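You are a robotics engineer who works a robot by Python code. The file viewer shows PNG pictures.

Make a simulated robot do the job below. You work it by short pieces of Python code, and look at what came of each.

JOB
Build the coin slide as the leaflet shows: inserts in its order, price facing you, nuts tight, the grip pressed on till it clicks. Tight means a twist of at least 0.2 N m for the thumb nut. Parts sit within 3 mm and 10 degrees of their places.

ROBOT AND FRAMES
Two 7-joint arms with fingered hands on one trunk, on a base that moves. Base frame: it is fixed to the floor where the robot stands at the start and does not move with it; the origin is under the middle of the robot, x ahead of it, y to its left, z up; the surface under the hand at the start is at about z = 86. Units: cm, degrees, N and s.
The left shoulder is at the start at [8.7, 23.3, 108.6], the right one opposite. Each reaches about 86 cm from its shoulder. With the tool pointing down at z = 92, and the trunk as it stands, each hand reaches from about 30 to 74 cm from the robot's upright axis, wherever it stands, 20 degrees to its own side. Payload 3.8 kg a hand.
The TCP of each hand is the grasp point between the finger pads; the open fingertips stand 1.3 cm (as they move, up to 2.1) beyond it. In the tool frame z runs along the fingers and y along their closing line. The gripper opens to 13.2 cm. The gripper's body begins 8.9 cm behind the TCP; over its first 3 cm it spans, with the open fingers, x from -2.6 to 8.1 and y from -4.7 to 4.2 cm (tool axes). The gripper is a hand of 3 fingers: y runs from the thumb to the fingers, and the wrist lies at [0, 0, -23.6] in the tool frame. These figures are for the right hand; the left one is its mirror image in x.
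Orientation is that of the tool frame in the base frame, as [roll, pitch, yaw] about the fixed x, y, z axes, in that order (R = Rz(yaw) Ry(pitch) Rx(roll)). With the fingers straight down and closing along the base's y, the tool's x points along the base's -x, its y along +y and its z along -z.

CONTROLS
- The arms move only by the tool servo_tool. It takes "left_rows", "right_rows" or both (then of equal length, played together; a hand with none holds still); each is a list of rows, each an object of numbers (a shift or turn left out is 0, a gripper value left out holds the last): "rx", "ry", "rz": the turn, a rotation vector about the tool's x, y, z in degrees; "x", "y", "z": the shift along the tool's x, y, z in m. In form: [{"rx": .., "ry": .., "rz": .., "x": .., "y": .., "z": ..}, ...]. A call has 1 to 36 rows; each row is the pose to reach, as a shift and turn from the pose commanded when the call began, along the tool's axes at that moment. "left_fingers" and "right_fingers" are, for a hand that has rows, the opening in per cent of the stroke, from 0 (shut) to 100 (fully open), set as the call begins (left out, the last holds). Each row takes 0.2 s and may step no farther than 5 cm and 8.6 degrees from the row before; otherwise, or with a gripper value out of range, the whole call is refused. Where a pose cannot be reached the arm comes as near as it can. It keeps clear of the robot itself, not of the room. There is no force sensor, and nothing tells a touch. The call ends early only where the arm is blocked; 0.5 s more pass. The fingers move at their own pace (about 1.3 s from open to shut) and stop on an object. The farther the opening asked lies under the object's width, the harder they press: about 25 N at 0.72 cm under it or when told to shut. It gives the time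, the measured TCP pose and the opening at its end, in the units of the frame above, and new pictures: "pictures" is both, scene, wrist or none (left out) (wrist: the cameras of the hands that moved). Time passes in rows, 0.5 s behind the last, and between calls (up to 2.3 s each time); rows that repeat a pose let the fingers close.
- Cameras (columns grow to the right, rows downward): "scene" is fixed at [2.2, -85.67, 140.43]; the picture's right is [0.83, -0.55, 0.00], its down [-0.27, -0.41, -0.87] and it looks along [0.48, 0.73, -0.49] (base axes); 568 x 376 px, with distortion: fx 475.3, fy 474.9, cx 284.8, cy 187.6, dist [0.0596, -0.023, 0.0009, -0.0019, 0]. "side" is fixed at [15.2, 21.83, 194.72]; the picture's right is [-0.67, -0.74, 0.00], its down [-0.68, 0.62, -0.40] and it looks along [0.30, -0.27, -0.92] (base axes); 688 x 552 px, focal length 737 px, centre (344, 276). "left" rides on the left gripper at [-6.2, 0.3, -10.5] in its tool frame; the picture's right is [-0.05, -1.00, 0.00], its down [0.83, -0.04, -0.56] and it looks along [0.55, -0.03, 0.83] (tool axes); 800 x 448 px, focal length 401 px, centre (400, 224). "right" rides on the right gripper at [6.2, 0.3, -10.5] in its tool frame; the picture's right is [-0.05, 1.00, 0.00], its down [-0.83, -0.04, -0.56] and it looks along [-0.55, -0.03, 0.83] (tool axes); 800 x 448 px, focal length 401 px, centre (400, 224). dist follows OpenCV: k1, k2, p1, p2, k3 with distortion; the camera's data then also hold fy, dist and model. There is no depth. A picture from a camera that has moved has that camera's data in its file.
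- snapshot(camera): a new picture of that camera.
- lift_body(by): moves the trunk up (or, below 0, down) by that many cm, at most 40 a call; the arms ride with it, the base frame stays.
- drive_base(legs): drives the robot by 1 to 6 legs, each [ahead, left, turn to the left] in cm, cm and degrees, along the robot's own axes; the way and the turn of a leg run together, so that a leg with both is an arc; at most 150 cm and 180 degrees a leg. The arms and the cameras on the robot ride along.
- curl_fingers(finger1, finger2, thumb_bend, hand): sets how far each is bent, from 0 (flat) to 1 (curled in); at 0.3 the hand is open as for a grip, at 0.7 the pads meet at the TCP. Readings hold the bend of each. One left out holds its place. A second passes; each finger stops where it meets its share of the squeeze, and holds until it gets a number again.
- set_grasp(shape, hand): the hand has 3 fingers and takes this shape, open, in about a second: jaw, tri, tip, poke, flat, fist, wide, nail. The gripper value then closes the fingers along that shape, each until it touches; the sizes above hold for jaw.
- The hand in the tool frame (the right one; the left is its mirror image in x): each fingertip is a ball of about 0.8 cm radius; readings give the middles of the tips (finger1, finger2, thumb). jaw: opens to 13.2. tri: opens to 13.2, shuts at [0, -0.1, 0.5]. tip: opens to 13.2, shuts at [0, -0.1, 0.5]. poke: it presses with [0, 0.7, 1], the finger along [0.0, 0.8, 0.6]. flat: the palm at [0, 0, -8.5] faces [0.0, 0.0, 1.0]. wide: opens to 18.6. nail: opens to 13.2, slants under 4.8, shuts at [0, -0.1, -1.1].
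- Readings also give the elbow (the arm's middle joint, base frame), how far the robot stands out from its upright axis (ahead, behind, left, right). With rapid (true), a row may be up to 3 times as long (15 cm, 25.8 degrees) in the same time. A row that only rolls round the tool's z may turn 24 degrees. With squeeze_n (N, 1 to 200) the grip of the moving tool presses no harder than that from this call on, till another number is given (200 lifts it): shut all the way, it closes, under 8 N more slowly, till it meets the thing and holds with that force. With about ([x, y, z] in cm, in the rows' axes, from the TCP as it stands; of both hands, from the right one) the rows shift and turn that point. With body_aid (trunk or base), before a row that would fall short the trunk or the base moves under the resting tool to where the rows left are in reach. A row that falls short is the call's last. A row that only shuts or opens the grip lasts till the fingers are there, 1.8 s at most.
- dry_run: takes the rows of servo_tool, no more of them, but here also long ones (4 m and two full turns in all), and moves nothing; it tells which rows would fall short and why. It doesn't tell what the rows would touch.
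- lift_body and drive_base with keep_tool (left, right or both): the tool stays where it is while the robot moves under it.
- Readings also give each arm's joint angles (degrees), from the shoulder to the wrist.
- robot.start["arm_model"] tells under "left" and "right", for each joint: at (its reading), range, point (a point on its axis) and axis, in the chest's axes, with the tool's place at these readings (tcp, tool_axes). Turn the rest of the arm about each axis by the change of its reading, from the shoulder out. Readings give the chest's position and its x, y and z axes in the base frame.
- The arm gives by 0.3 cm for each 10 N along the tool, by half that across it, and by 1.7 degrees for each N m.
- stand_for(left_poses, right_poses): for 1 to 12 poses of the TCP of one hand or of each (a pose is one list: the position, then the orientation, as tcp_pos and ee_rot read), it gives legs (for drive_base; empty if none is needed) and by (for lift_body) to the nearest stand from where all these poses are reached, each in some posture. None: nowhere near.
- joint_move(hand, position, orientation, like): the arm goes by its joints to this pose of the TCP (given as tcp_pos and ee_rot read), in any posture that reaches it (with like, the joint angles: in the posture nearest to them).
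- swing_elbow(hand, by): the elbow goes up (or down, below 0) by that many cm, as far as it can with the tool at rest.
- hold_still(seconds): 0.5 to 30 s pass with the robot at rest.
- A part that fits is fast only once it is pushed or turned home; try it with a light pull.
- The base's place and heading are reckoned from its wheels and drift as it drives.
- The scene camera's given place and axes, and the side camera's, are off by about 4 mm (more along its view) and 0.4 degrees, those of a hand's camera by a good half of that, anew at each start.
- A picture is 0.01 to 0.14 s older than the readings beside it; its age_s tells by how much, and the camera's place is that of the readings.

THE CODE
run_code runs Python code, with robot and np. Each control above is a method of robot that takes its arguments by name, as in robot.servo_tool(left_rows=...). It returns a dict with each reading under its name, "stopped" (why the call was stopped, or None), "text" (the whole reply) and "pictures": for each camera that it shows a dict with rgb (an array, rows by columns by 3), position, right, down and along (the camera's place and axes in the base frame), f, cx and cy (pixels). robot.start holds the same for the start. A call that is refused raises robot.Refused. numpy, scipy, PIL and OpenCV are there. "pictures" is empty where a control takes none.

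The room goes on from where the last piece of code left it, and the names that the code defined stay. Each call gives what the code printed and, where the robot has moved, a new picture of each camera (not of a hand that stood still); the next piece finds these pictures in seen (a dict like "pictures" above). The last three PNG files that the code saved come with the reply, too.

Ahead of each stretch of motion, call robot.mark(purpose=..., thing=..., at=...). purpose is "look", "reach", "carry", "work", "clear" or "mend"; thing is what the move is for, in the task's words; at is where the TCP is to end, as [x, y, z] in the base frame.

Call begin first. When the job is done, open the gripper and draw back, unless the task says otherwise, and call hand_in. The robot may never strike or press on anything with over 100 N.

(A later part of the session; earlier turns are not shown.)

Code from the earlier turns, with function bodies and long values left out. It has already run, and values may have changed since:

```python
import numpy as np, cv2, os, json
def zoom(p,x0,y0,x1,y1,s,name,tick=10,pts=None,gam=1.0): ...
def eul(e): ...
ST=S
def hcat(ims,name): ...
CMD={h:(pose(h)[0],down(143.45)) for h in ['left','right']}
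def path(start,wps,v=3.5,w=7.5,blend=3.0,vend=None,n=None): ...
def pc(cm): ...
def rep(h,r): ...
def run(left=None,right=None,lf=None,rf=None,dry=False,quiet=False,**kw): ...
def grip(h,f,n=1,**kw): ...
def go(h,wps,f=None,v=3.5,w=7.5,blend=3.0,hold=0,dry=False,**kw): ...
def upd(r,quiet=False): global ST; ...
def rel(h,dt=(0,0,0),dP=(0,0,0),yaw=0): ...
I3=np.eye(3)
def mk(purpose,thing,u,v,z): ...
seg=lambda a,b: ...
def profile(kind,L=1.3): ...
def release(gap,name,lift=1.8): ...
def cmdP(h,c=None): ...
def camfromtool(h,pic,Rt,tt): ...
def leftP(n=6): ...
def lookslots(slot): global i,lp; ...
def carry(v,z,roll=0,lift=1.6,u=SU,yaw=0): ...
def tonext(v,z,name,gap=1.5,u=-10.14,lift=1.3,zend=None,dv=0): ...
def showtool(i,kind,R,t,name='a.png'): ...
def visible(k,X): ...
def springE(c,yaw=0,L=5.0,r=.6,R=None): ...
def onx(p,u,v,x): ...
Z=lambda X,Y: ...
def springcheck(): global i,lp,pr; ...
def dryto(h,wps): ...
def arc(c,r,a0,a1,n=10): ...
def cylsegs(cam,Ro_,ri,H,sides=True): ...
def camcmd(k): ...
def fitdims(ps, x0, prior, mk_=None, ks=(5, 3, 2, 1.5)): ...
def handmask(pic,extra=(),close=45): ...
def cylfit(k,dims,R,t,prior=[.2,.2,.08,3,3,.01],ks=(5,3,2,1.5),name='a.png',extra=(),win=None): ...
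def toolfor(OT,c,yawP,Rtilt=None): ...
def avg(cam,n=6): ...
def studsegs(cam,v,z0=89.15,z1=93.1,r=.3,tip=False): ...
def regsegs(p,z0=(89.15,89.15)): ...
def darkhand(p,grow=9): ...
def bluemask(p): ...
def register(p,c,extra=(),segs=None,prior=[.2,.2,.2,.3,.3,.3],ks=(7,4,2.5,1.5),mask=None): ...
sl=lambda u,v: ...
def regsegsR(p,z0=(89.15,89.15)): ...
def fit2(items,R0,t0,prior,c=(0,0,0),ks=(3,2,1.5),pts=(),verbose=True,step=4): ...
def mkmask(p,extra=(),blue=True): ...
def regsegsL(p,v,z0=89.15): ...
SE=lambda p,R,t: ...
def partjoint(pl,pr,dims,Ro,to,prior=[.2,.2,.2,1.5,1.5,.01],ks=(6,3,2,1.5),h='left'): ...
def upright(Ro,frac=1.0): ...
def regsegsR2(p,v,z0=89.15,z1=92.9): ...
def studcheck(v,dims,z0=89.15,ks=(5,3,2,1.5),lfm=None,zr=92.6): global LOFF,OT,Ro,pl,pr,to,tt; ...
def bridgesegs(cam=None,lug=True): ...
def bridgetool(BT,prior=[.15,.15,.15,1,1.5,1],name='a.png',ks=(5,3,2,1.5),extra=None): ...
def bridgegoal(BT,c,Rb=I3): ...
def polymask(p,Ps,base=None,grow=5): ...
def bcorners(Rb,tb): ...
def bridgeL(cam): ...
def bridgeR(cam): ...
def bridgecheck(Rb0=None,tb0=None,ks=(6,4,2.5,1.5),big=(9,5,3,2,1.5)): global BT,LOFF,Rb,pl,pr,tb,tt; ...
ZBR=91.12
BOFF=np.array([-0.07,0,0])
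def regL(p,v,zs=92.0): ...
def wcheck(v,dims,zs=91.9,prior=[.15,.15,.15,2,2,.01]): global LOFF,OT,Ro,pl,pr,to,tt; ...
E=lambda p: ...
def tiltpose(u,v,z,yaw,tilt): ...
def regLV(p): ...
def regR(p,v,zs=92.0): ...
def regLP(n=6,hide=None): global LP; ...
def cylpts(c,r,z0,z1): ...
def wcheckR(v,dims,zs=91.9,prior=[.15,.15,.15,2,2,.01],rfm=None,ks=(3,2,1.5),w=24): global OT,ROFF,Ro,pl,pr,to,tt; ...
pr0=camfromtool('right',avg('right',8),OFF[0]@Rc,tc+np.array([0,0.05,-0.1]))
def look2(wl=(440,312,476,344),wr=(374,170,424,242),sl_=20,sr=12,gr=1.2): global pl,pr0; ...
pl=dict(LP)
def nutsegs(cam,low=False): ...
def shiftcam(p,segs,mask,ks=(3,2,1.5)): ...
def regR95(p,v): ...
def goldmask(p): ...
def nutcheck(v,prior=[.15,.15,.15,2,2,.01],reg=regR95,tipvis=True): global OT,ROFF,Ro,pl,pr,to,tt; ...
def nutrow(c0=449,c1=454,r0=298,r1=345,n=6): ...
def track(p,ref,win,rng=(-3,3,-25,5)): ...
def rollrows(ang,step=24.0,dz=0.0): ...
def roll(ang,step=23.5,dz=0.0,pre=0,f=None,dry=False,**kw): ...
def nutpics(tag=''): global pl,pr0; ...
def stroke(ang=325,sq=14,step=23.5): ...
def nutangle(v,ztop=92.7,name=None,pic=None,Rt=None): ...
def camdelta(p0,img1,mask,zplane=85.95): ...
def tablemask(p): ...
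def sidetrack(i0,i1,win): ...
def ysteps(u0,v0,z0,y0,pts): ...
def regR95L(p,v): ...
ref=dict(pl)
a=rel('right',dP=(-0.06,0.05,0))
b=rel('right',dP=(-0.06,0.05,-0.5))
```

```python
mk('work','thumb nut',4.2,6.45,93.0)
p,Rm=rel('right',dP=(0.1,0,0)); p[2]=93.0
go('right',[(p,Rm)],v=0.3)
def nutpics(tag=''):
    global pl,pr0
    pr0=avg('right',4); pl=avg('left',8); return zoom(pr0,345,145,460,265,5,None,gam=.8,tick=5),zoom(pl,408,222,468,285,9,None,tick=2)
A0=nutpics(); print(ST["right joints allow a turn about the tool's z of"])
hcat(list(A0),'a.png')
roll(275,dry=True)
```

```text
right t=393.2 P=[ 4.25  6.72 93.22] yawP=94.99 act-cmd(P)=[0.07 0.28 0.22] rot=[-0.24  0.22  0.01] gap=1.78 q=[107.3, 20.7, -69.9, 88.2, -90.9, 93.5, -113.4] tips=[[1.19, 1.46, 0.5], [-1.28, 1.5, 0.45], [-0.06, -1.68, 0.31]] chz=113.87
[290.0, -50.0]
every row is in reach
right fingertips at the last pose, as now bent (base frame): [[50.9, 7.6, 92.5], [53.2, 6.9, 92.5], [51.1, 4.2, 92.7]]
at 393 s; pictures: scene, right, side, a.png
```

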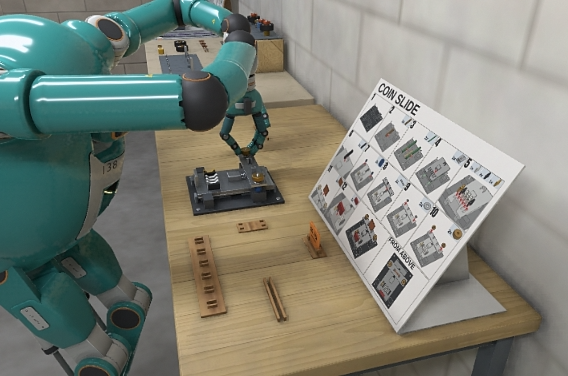

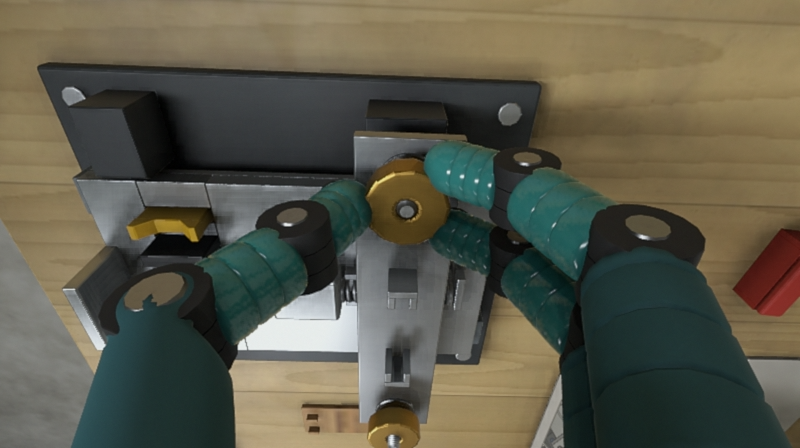

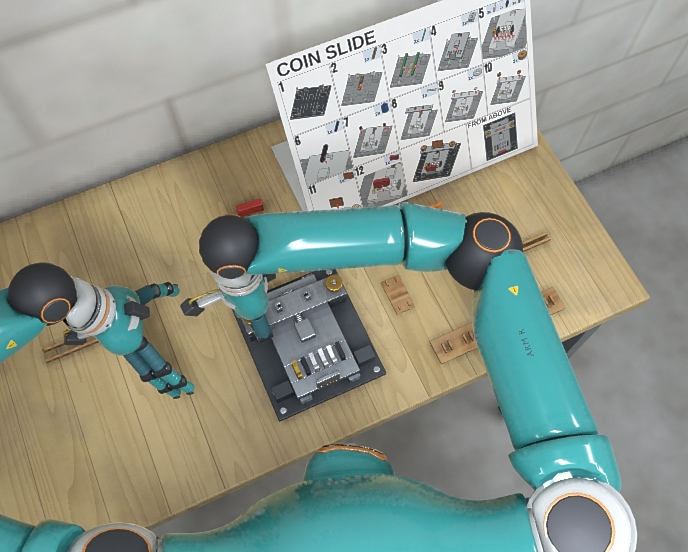

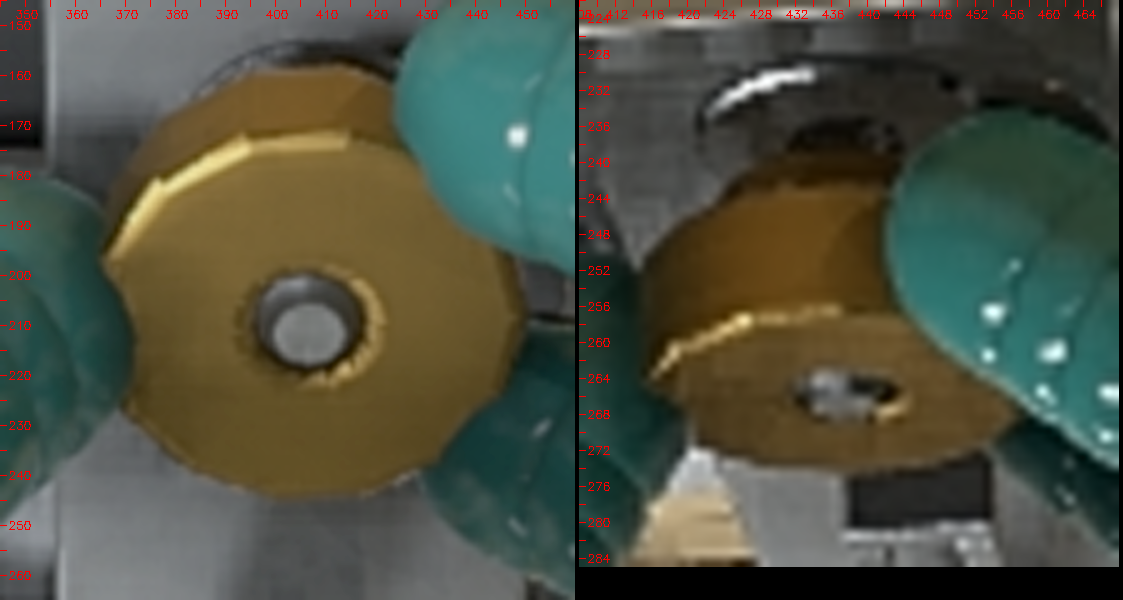

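```python
def roll(ang,step=23.5,pre=0,f=None,about=None,**kw):
    rows=[{'rz':0.0}]*pre+rollrows(ang,step)
    if f is not None: kw['right_fingers']=float(f)
    if about is not None: kw['about']=[float(x) for x in about]
    r=upd(robot.servo_tool(right_rows=rows,pictures='wrist',**kw)); p,Rm=CMD['right']; R1=Rm@eul([0,0,ang]); a=np.array(about if about is not None else [0,0,0],float)
    CMD['right']=(p+Rm@a-R1@a,R1); rep('right',r)
    if r.get('stopped'): print(r['text'])
    return r
AB=[0,0.16,0]
try:
    roll(275,step=18,about=AB)
except robot.Refused as e:
    print('refused',e)
A1=nutpics(); hcat([A0[0],A1[0]],'a.png'); hcat([A0[1],A1[1]],'b.png')
```

```text
right t=396.9 P=[ 4.4   6.47 93.02] yawP=180.07 act-cmd(P)=[0.06 0.18 0.02] rot=[-0.23 -0.11 -0.07] gap=1.82 q=[107.1, 20.8, -69.9, 88.0, -91.0, 93.4, 161.2] tips=[[1.19, 1.43, 0.33], [-1.28, 1.5, 0.45], [-0.06, -1.68, 0.31]] chz=114.01
at 397 s; pictures: scene, right, side, a.png, b.png
```

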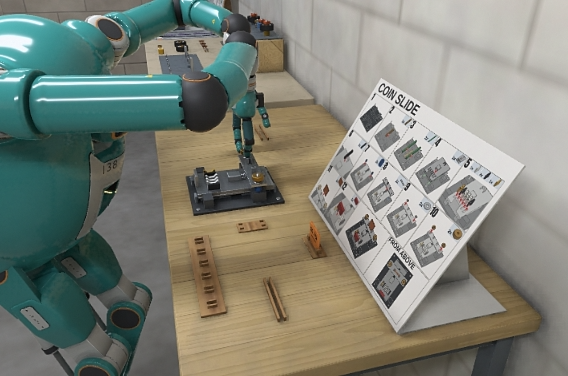

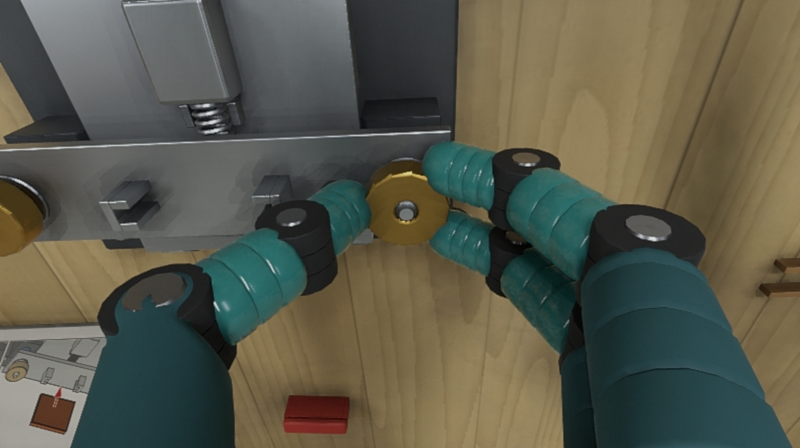

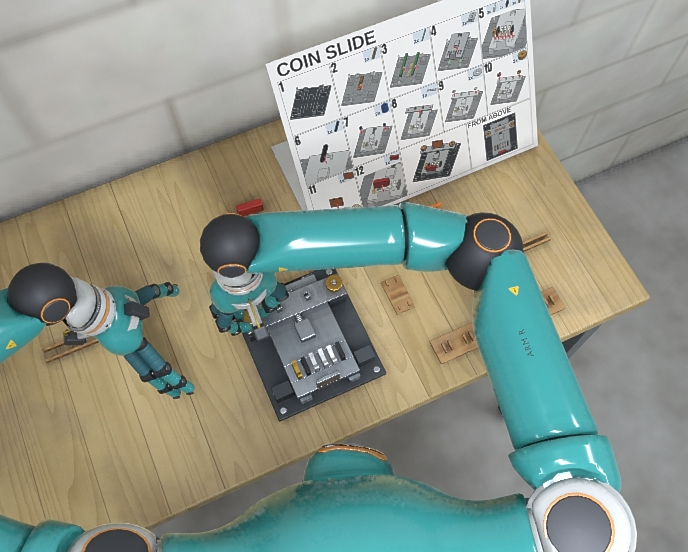

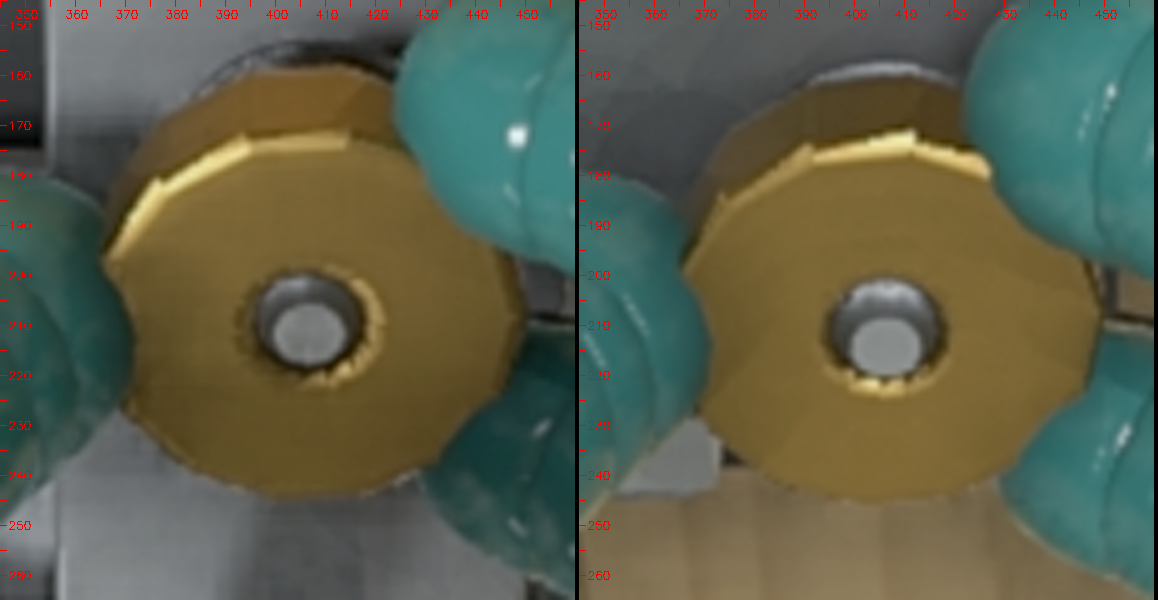

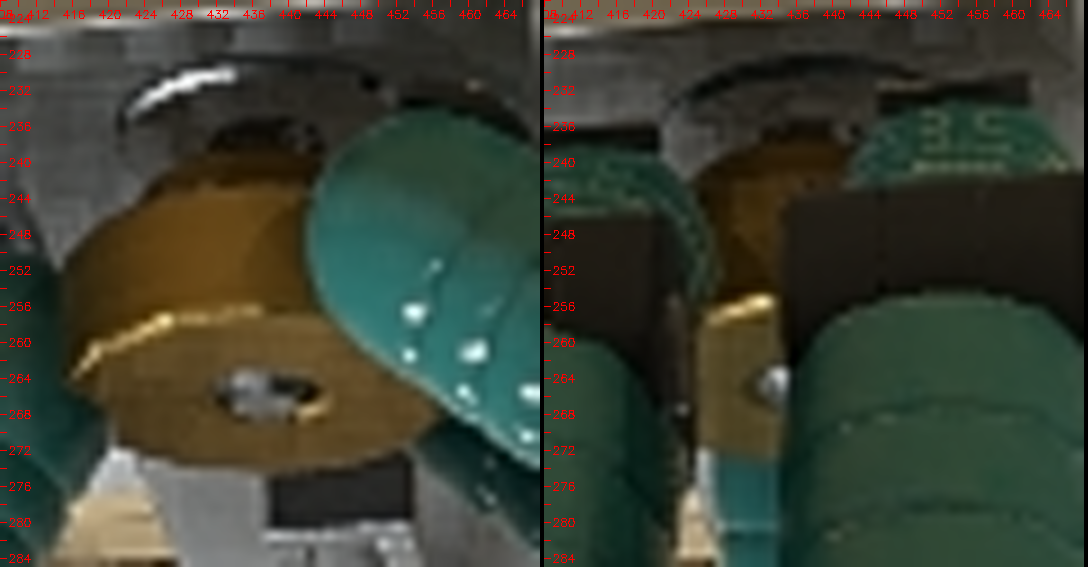

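```python
def roll(ang,step=23.5,pre=0,f=None,about=None,dz=0.0,**kw):
    rows=[{'rz':0.0}]*pre+([{'z':dz/100}] if dz else [])+[dict(r_,z=dz/100) if dz else r_ for r_ in rollrows(ang,step)]
    if f is not None: kw['right_fingers']=float(f)
    if about is not None: kw['about']=[float(x) for x in about]
    r=upd(robot.servo_tool(right_rows=rows,pictures='wrist',**kw)); p,Rm=CMD['right']; R1=Rm@eul([0,0,ang]); a=np.array(about if about is not None else [0,0,0],float)
    CMD['right']=(p+Rm@a-R1@a+Rm[:,2]*dz,R1); rep('right',r)
    if r.get('stopped'): print(r['text'])
    return r
def stroke(ang=325,sq=14,step=23.5,dz=0.0,nm='a'):
    roll(-ang,pre=1,f=pc(3.1),about=AB,dz=dz); A0=nutpics()
    roll(ang,step=step,pre=2,f=0,squeeze_n=sq,about=AB); A1=nutpics()
    hcat([A0[0],A1[0],A0[1]],nm+'.png')
AB=[0,0.12,0]
stroke(dz=0.15,nm='a')
```

```text
right t=401.7 P=[ 4.3   6.4  92.84] yawP=144.98 act-cmd(P)=[ 0.03  0.09 -0.01] rot=[-0.21 -0.18  0.02] gap=3.17 q=[108.0, 21.2, -71.4, 88.2, -90.1, 92.1, -163.7] tips=[[1.18, 2.39, 0.51], [-1.24, 2.29, 0.46], [-0.05, -2.38, 0.42]] chz=114.01
right t=406.1 P=[ 4.5   6.47 92.71] yawP=180.02 act-cmd(P)=[ 0.16  0.18 -0.14] rot=[-0.03 -0.1  -0.02] gap=1.63 q=[107.0, 20.9, -70.4, 88.1, -91.0, 93.0, 161.3] tips=[[1.25, 1.5, 0.52], [-1.21, 1.52, 0.53], [-0.02, -1.66, 0.36]] chz=114.0
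at 406 s; pictures: scene, right, side, a.png
```

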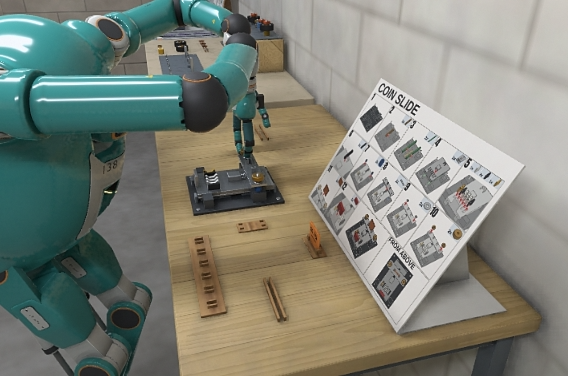

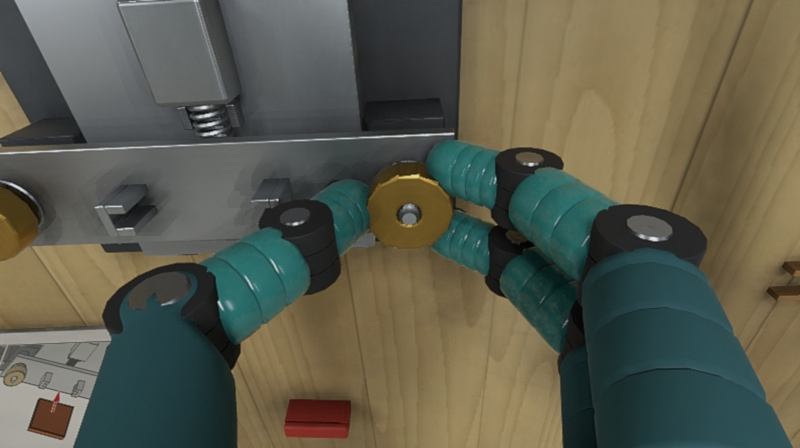

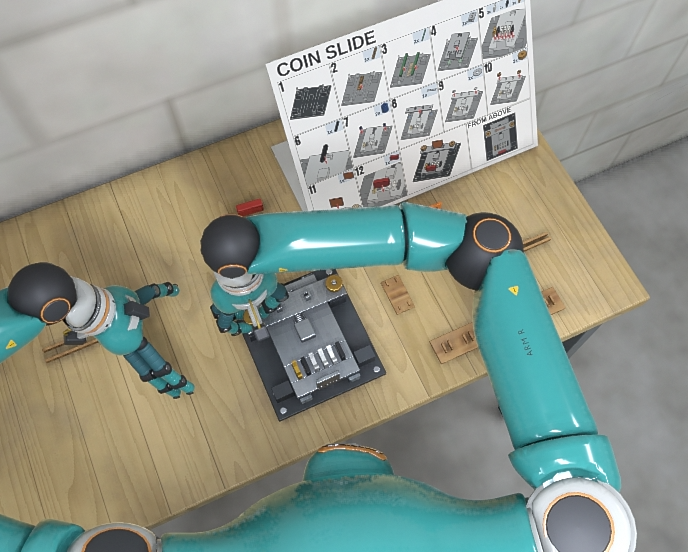

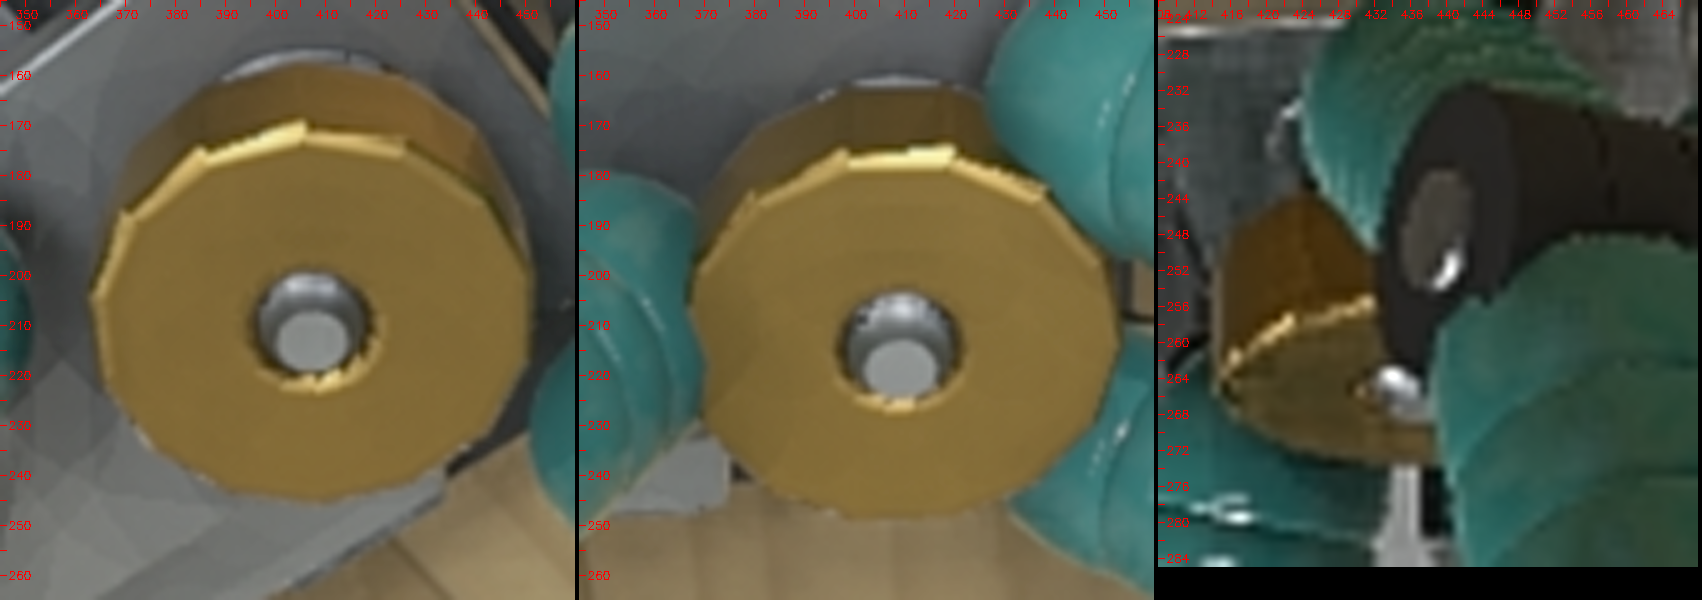

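```python
stroke(nm='a'); stroke(nm='b')
```

```text
right t=410.8 P=[ 4.42  6.43 92.94] yawP=144.93 act-cmd(P)=[0.15 0.12 0.09] rot=[-0.09  0.09  0.07] gap=3.08 q=[108.0, 21.2, -71.3, 88.2, -89.8, 92.2, -163.7] tips=[[1.18, 2.52, 0.65], [-1.21, 2.41, 0.46], [-0.02, -2.4, 0.39]] chz=114.0
right t=415.4 P=[ 4.37  6.4  92.68] yawP=179.73 act-cmd(P)=[ 0.03  0.1  -0.17] rot=[-0.06  0.12  0.27] gap=1.49 q=[107.0, 20.7, -70.3, 87.8, -91.0, 93.2, 161.4] tips=[[1.19, 1.46, 0.53], [-1.22, 1.57, 0.46], [0.05, -1.53, 0.46]] chz=114.02
right t=420.0 P=[ 4.3   6.48 92.69] yawP=145.00 act-cmd(P)=[ 0.03  0.17 -0.16] rot=[-0.13  0.02 -0.  ] gap=3.0 q=[107.9, 21.2, -71.4, 88.2, -90.0, 92.1, -163.6] tips=[[1.31, 2.34, 0.46], [-1.07, 2.29, 0.45], [0.0, -2.4, 0.41]] chz=114.02
right t=424.9 P=[ 4.43  6.44 92.69] yawP=180.05 act-cmd(P)=[ 0.09  0.15 -0.16] rot=[-0.04 -0.1  -0.05] gap=1.73 q=[107.3, 20.9, -70.9, 87.9, -90.7, 92.7, 161.0] tips=[[1.24, 1.7, 0.44], [-1.21, 1.59, 0.51], [-0.01, -1.62, 0.4]] chz=114.05
at 425 s; pictures: scene, side, a.png, b.png
```

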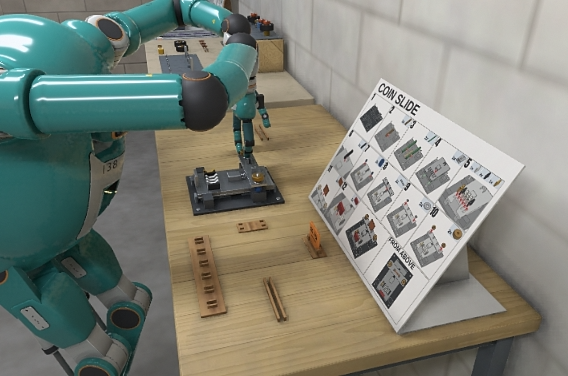

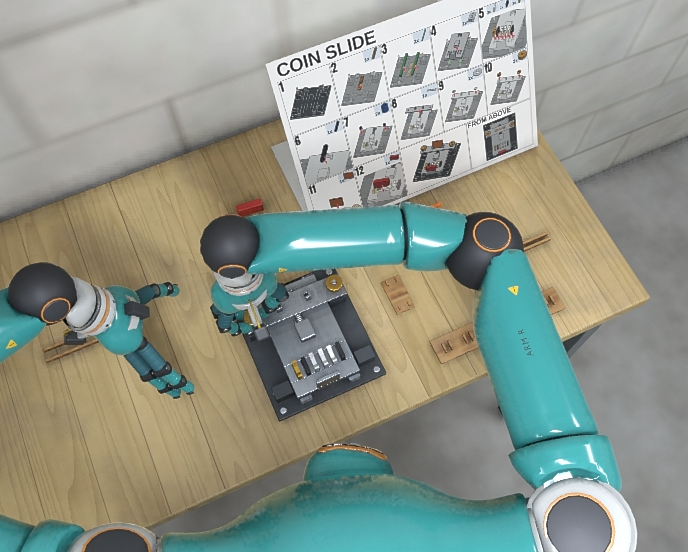

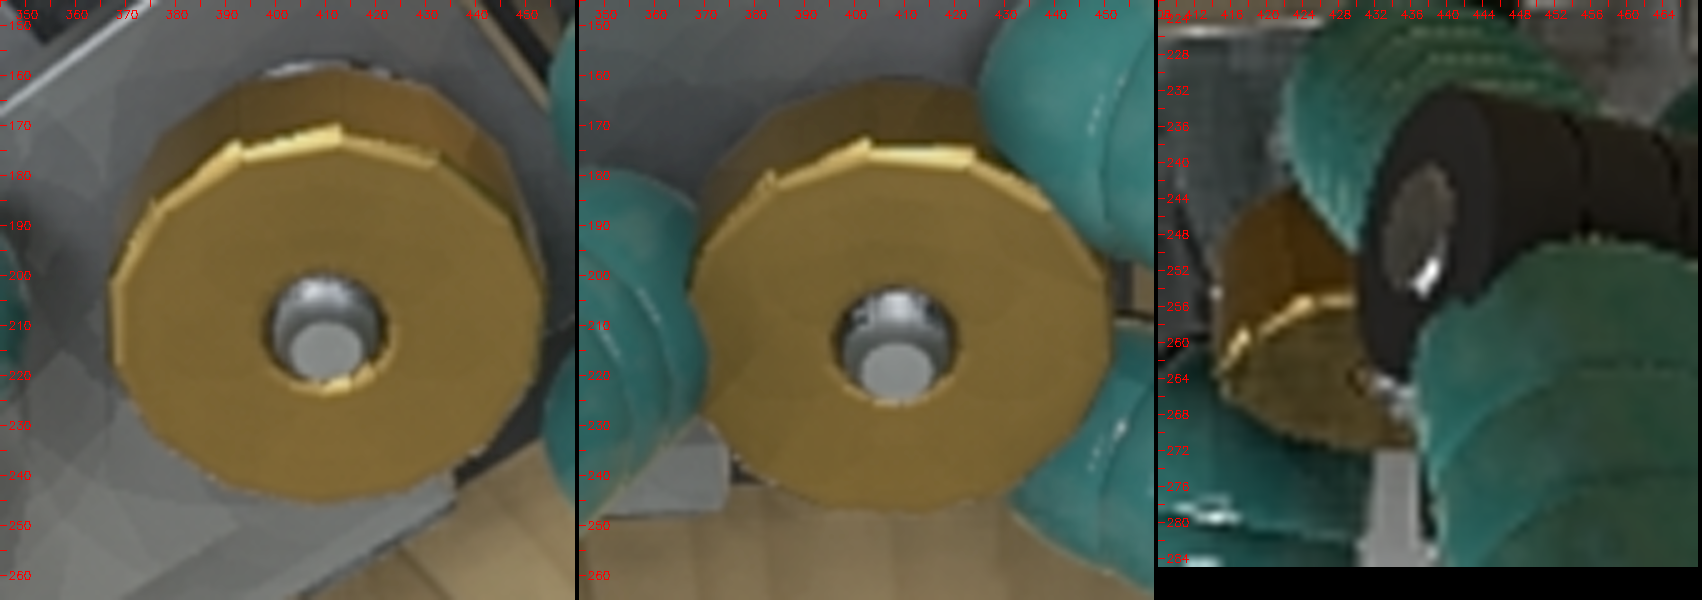

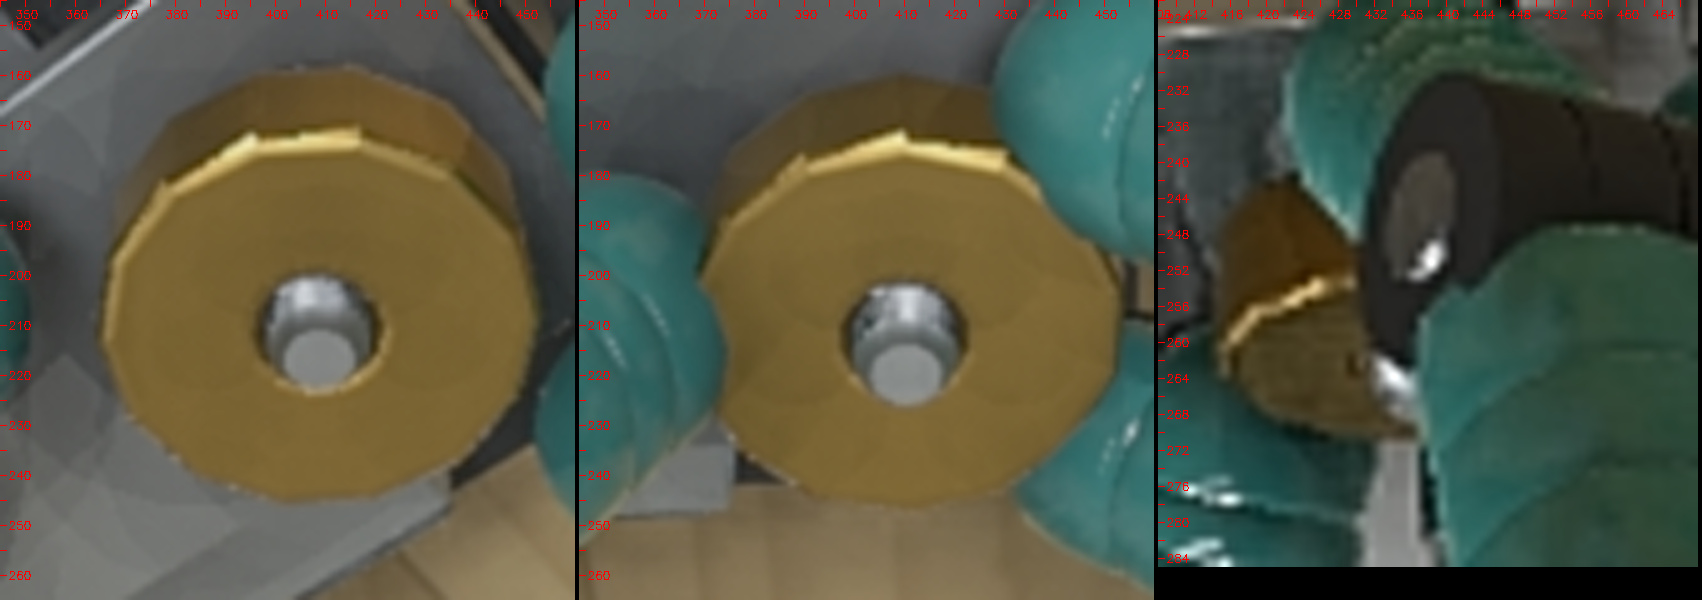

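```python
stroke(nm='a')
ph_a,ia_=nutangle(6.6,name='b.png')
```

```text
right t=429.9 P=[ 4.22  6.38 92.87] yawP=144.77 act-cmd(P)=[-0.05  0.07  0.02] rot=[ 0.06 -0.11  0.23] gap=3.16 q=[108.0, 21.1, -71.6, 88.2, -89.9, 92.2, -163.3] tips=[[1.2, 2.39, 0.55], [-1.29, 2.3, 0.45], [-0.1, -2.55, 0.41]] chz=114.05
right t=434.8 P=[ 4.22  6.49 92.81] yawP=180.10 act-cmd(P)=[-0.11  0.2  -0.04] rot=[ 0.13  0.25 -0.1 ] gap=1.68 q=[107.1, 20.7, -70.7, 87.7, -90.6, 93.2, 160.9] tips=[[1.13, 1.41, 0.48], [-1.24, 1.69, 0.6], [0.02, -1.73, 0.35]] chz=114.02
vertex angle 12.9 (mod 25.7) amp 0.016 n 67 c [ 4.61  6.6  92.62]
b.png win [335, 140, 470, 275] s 6
at 435 s; pictures: scene, side, a.png, b.png
```

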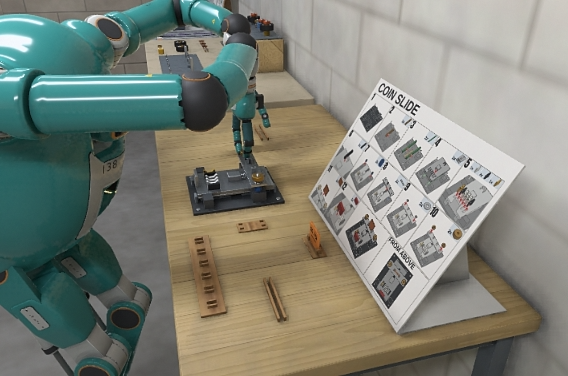

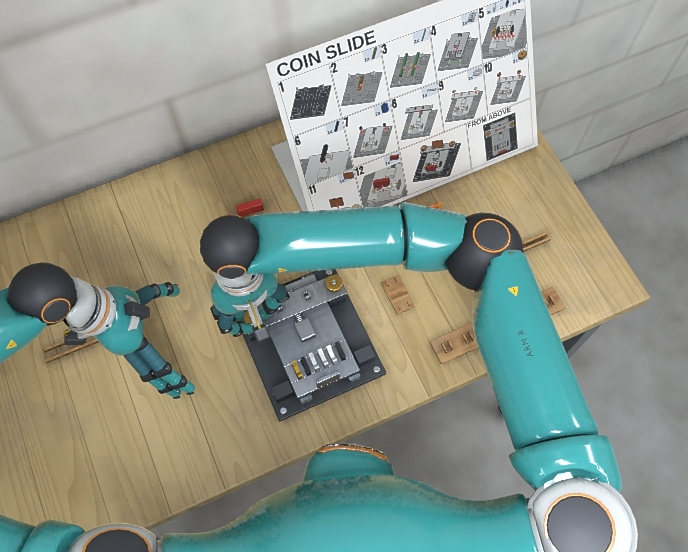

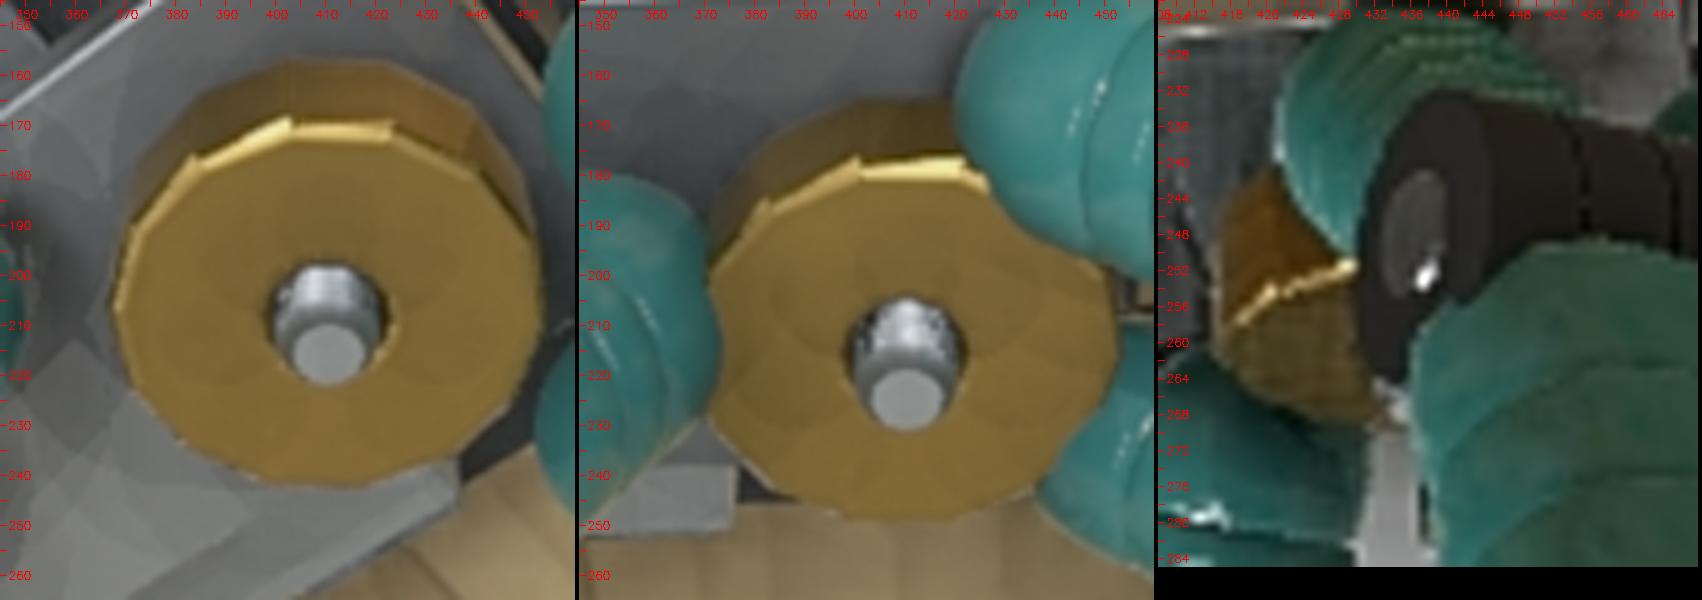

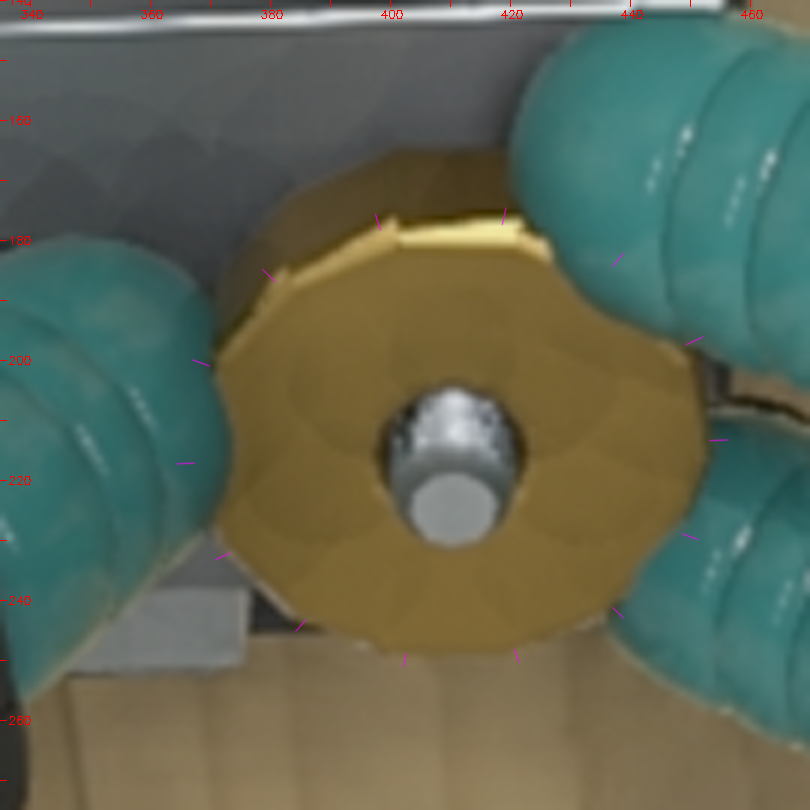

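```python
roll(-55,pre=1,f=pc(3.1),about=AB)
ph_b,ib_=nutangle(6.6)
a=rel('right',dt=(0,0.12,0.08))
run(right=[a]*7,rf=0,squeeze_n=40)
ph_c,ic_=nutangle(6.6)
def twist(ang,bias,n,c=(0,0.15,0)):
    p,Rm=CMD['right']; c=np.array(c,float); x=[]
    for s in np.arange(1,n+1)/n:
        R1=Rm@eul([0,0,ang*s]); x.append((p+Rm@c-R1@c+R1@np.array([bias*s,0,0]),R1))
    return run(right=x)
twist(48,-0.2,6)
ph_d,id_=nutangle(6.6)
hcat([ic_,id_],'a.png')
Rc,tc=cmdP('right'); p_load=camfromtool('right',avg('right',10),Rc,tc); st_load=dict(ST)
```

```text
right t=437.0 P=[ 4.38  6.46 92.74] yawP=234.93 act-cmd(P)=[-0.06  0.12 -0.11] rot=[-0.02  0.22  0.07] gap=3.18 q=[107.4, 20.6, -71.0, 87.4, -90.5, 92.8, 106.0] tips=[[1.14, 2.43, 0.58], [-1.23, 2.4, 0.41], [0.01, -2.41, 0.45]] chz=114.02
vertex angle 24.7 (mod 25.7) amp 0.006 n 109 c [ 4.41  6.57 92.62]
right t=438.5 P=[ 4.41  6.39 92.85] yawP=234.67 act-cmd(P)=[ 0.08 -0.02  0.08] rot=[0.05 0.17 0.33] gap=1.62 q=[107.4, 20.7, -71.0, 87.5, -90.6, 92.8, 106.3] tips=[[1.27, 1.23, 0.47], [-1.13, 1.63, 0.47], [0.01, -1.59, 0.41]] chz=114.07
vertex angle 12.1 (mod 25.7) amp 0.013 n 63 c [ 4.3   6.69 92.62]
right t=440.2 P=[ 3.93  6.37 92.68] yawP=187.65 act-cmd(P)=[-0.5   0.   -0.09] rot=[ 0.21  0.4  -0.65] gap=1.51 q=[107.1, 20.8, -71.0, 88.2, -90.5, 93.0, 153.9] tips=[[1.26, 0.66, 0.32], [-1.22, 1.89, 0.51], [-0.01, -1.44, 0.41]] chz=114.07
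vertex angle 16.3 (mod 25.7) amp 0.041 n 70 c [ 4.62  7.27 92.62]
at 440 s; pictures: scene, right, side, a.png
```

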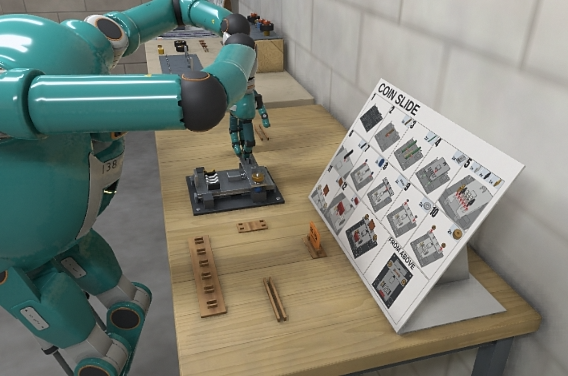

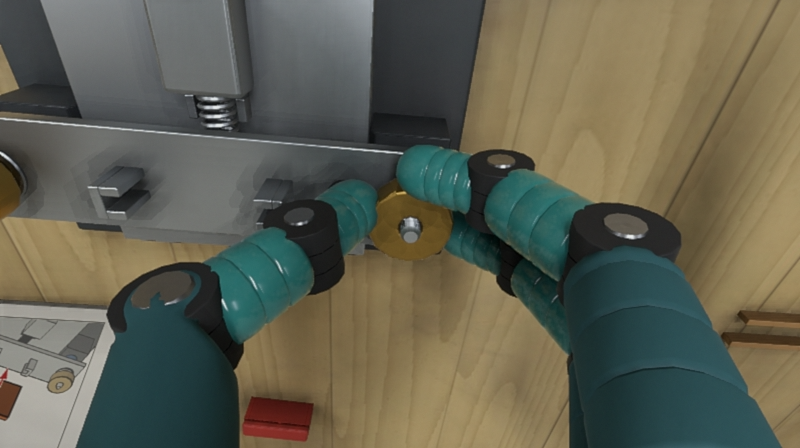

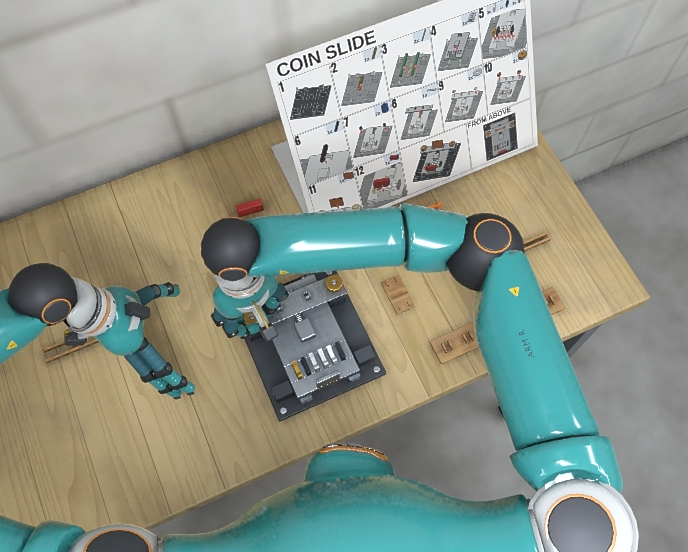

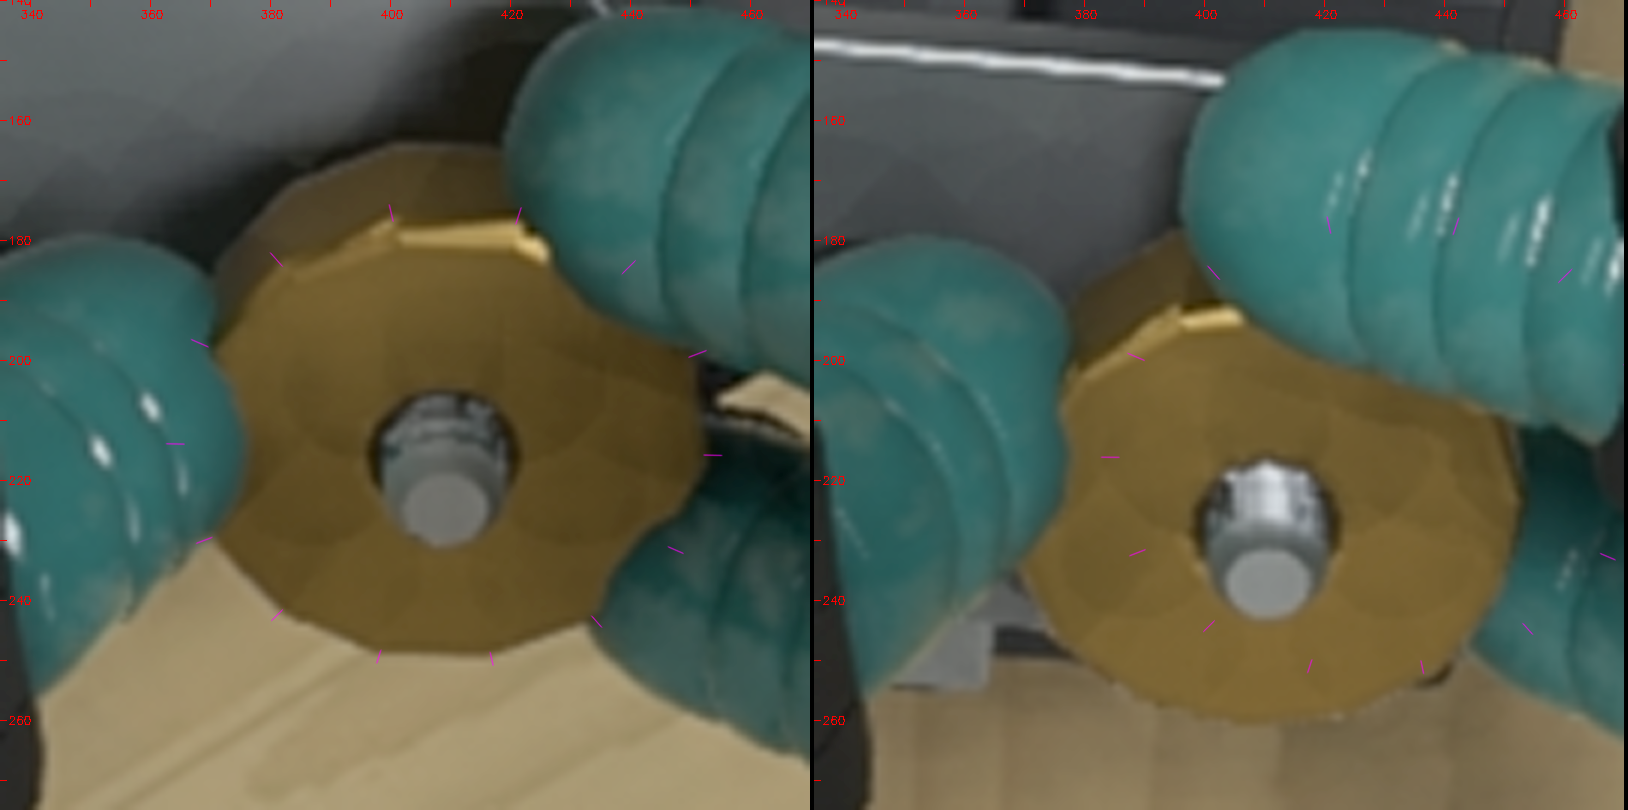

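```python
s_load=avg('side',12)
mk('clear','thumb nut',4.4,6.4,97)
grip('right',pc(3.3),n=1)
p_free=avg('right',10)
x,a=camdelta(p_load,p_free['rgb'],tablemask(p_load))
print(np.array(ST['right_joint angles'])-st_load['right_joint angles'],np.array(ST['right_ee_rot'])-st_load['right_ee_rot'])
A=nutpics(); hcat(list(A),'a.png')
```

```text
right t=441.7 P=[ 4.47  6.52 92.76] yawP=186.90 act-cmd(P)=[ 0.04  0.15 -0.01] rot=[ 0.11 -0.02  0.1 ] gap=3.42 q=[107.3, 20.6, -70.9, 87.6, -90.8, 92.8, 154.2] tips=[[1.25, 2.5, 0.51], [-1.21, 2.47, 0.51], [-0.05, -2.43, 0.36]] chz=113.9
hand moved [0.569, 0.117, 0.122, 0.15, -0.481, -0.755] n 295 med 0.42
[ 0.2 -0.2  0.1 -0.6 -0.3 -0.2  0.3] [-0.1  0.5 -0.8]
at 442 s; pictures: scene, right, side, a.png
```

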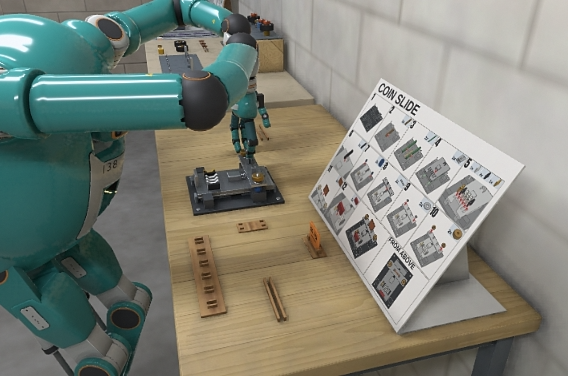

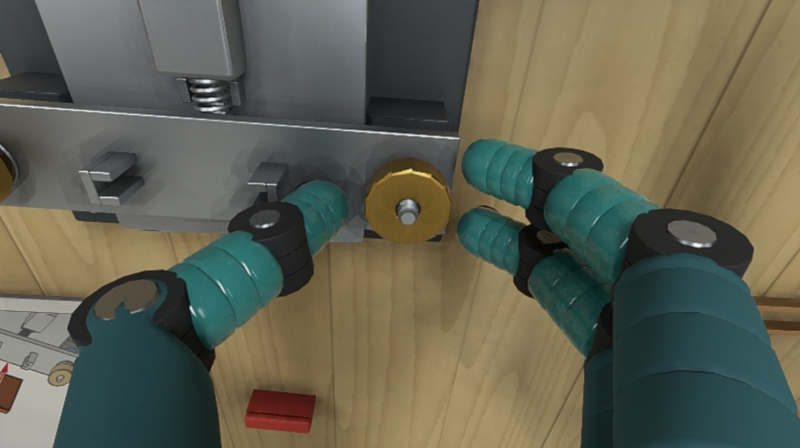

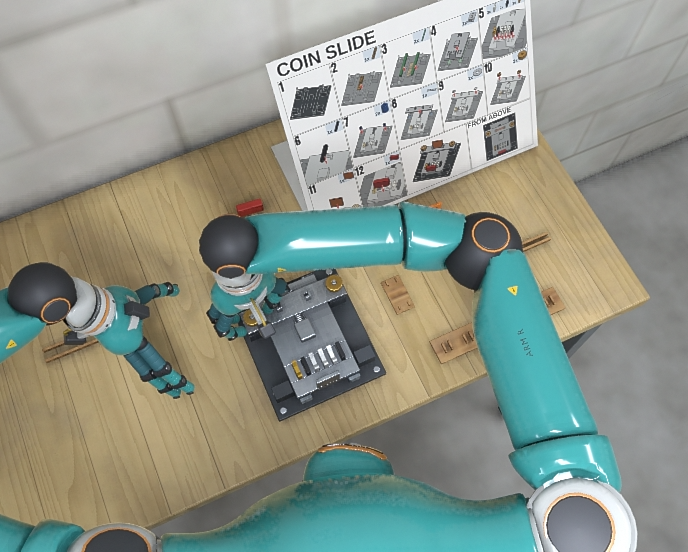

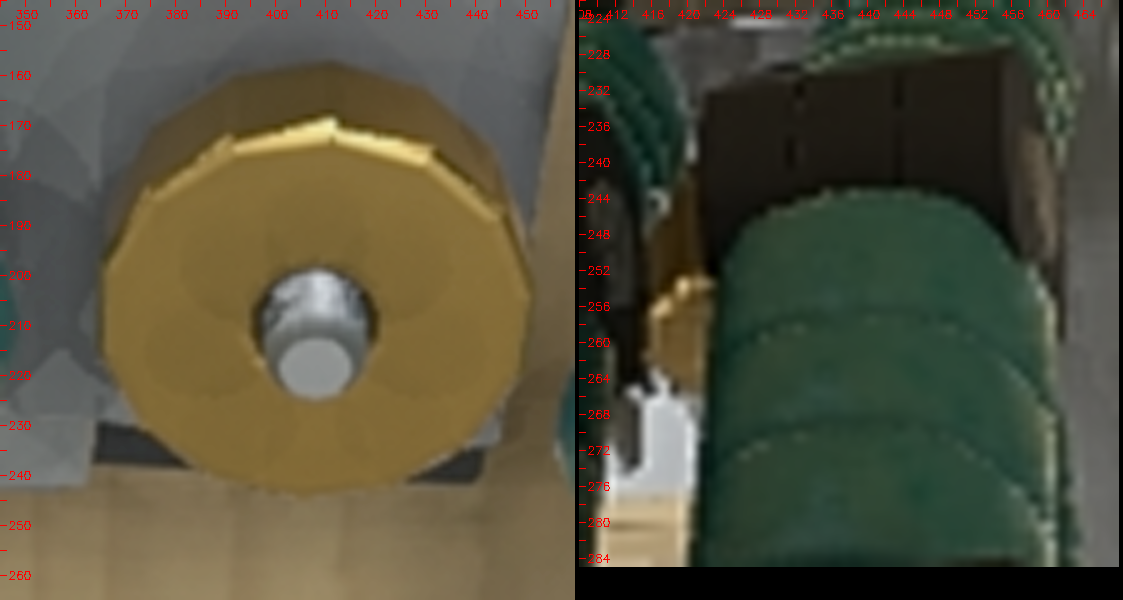

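```python
def nutmeas(nm=None):
    """nut centre (px) and vertex angle in the hand's frame, from the bright near chamfer"""
    p=avg('right',6); return p,zoom(p,345,145,470,270,6,nm,gam=.8,tick=5)
mk('work','thumb nut',4.4,6.4,92.77)
AB=[0,0.2,0]
roll(-55,about=AB)
_,m0=nutmeas()
a=rel('right',dt=(-0.15,0.03,0))
run(right=[a]*7,rf=0,squeeze_n=30)
_,m1=nutmeas(); Rc,tc=cmdP('right')
twist(20,-0.3,4,c=(0.15,0.2,0))
_,m2=nutmeas()
hcat([m0,m1],'a.png'); hcat([m1,m2],'b.png')
```

```text
right t=442.9 P=[ 4.59  6.53 92.71] yawP=242.00 act-cmd(P)=[ 0.01  0.05 -0.06] rot=[0.14 0.01 0.  ] gap=3.35 q=[107.5, 20.6, -71.1, 87.1, -90.5, 92.4, 98.7] tips=[[1.25, 2.5, 0.51], [-1.21, 2.47, 0.51], [-0.05, -2.43, 0.36]] chz=113.9
right t=444.7 P=[ 4.56  6.75 92.74] yawP=241.66 act-cmd(P)=[-0.07  0.13 -0.03] rot=[ 0.04 -0.1   0.34] gap=1.75 q=[107.6, 20.3, -71.2, 86.8, -90.6, 92.4, 99.0] tips=[[1.23, 1.73, 0.49], [-1.11, 1.39, 0.4], [-0.1, -1.55, 0.29]] chz=113.9
right t=445.8 P=[ 4.62  6.6  92.73] yawP=222.79 act-cmd(P)=[-0.23 -0.14 -0.04] rot=[ 0.06  0.22 -0.79] gap=1.68 q=[107.6, 20.1, -71.2, 86.5, -90.4, 92.6, 117.8] tips=[[1.11, 1.65, 0.51], [-1.24, 1.38, 0.51], [-0.1, -1.55, 0.29]] chz=113.8
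at 446 s; pictures: scene, right, side, a.png, b.png
```

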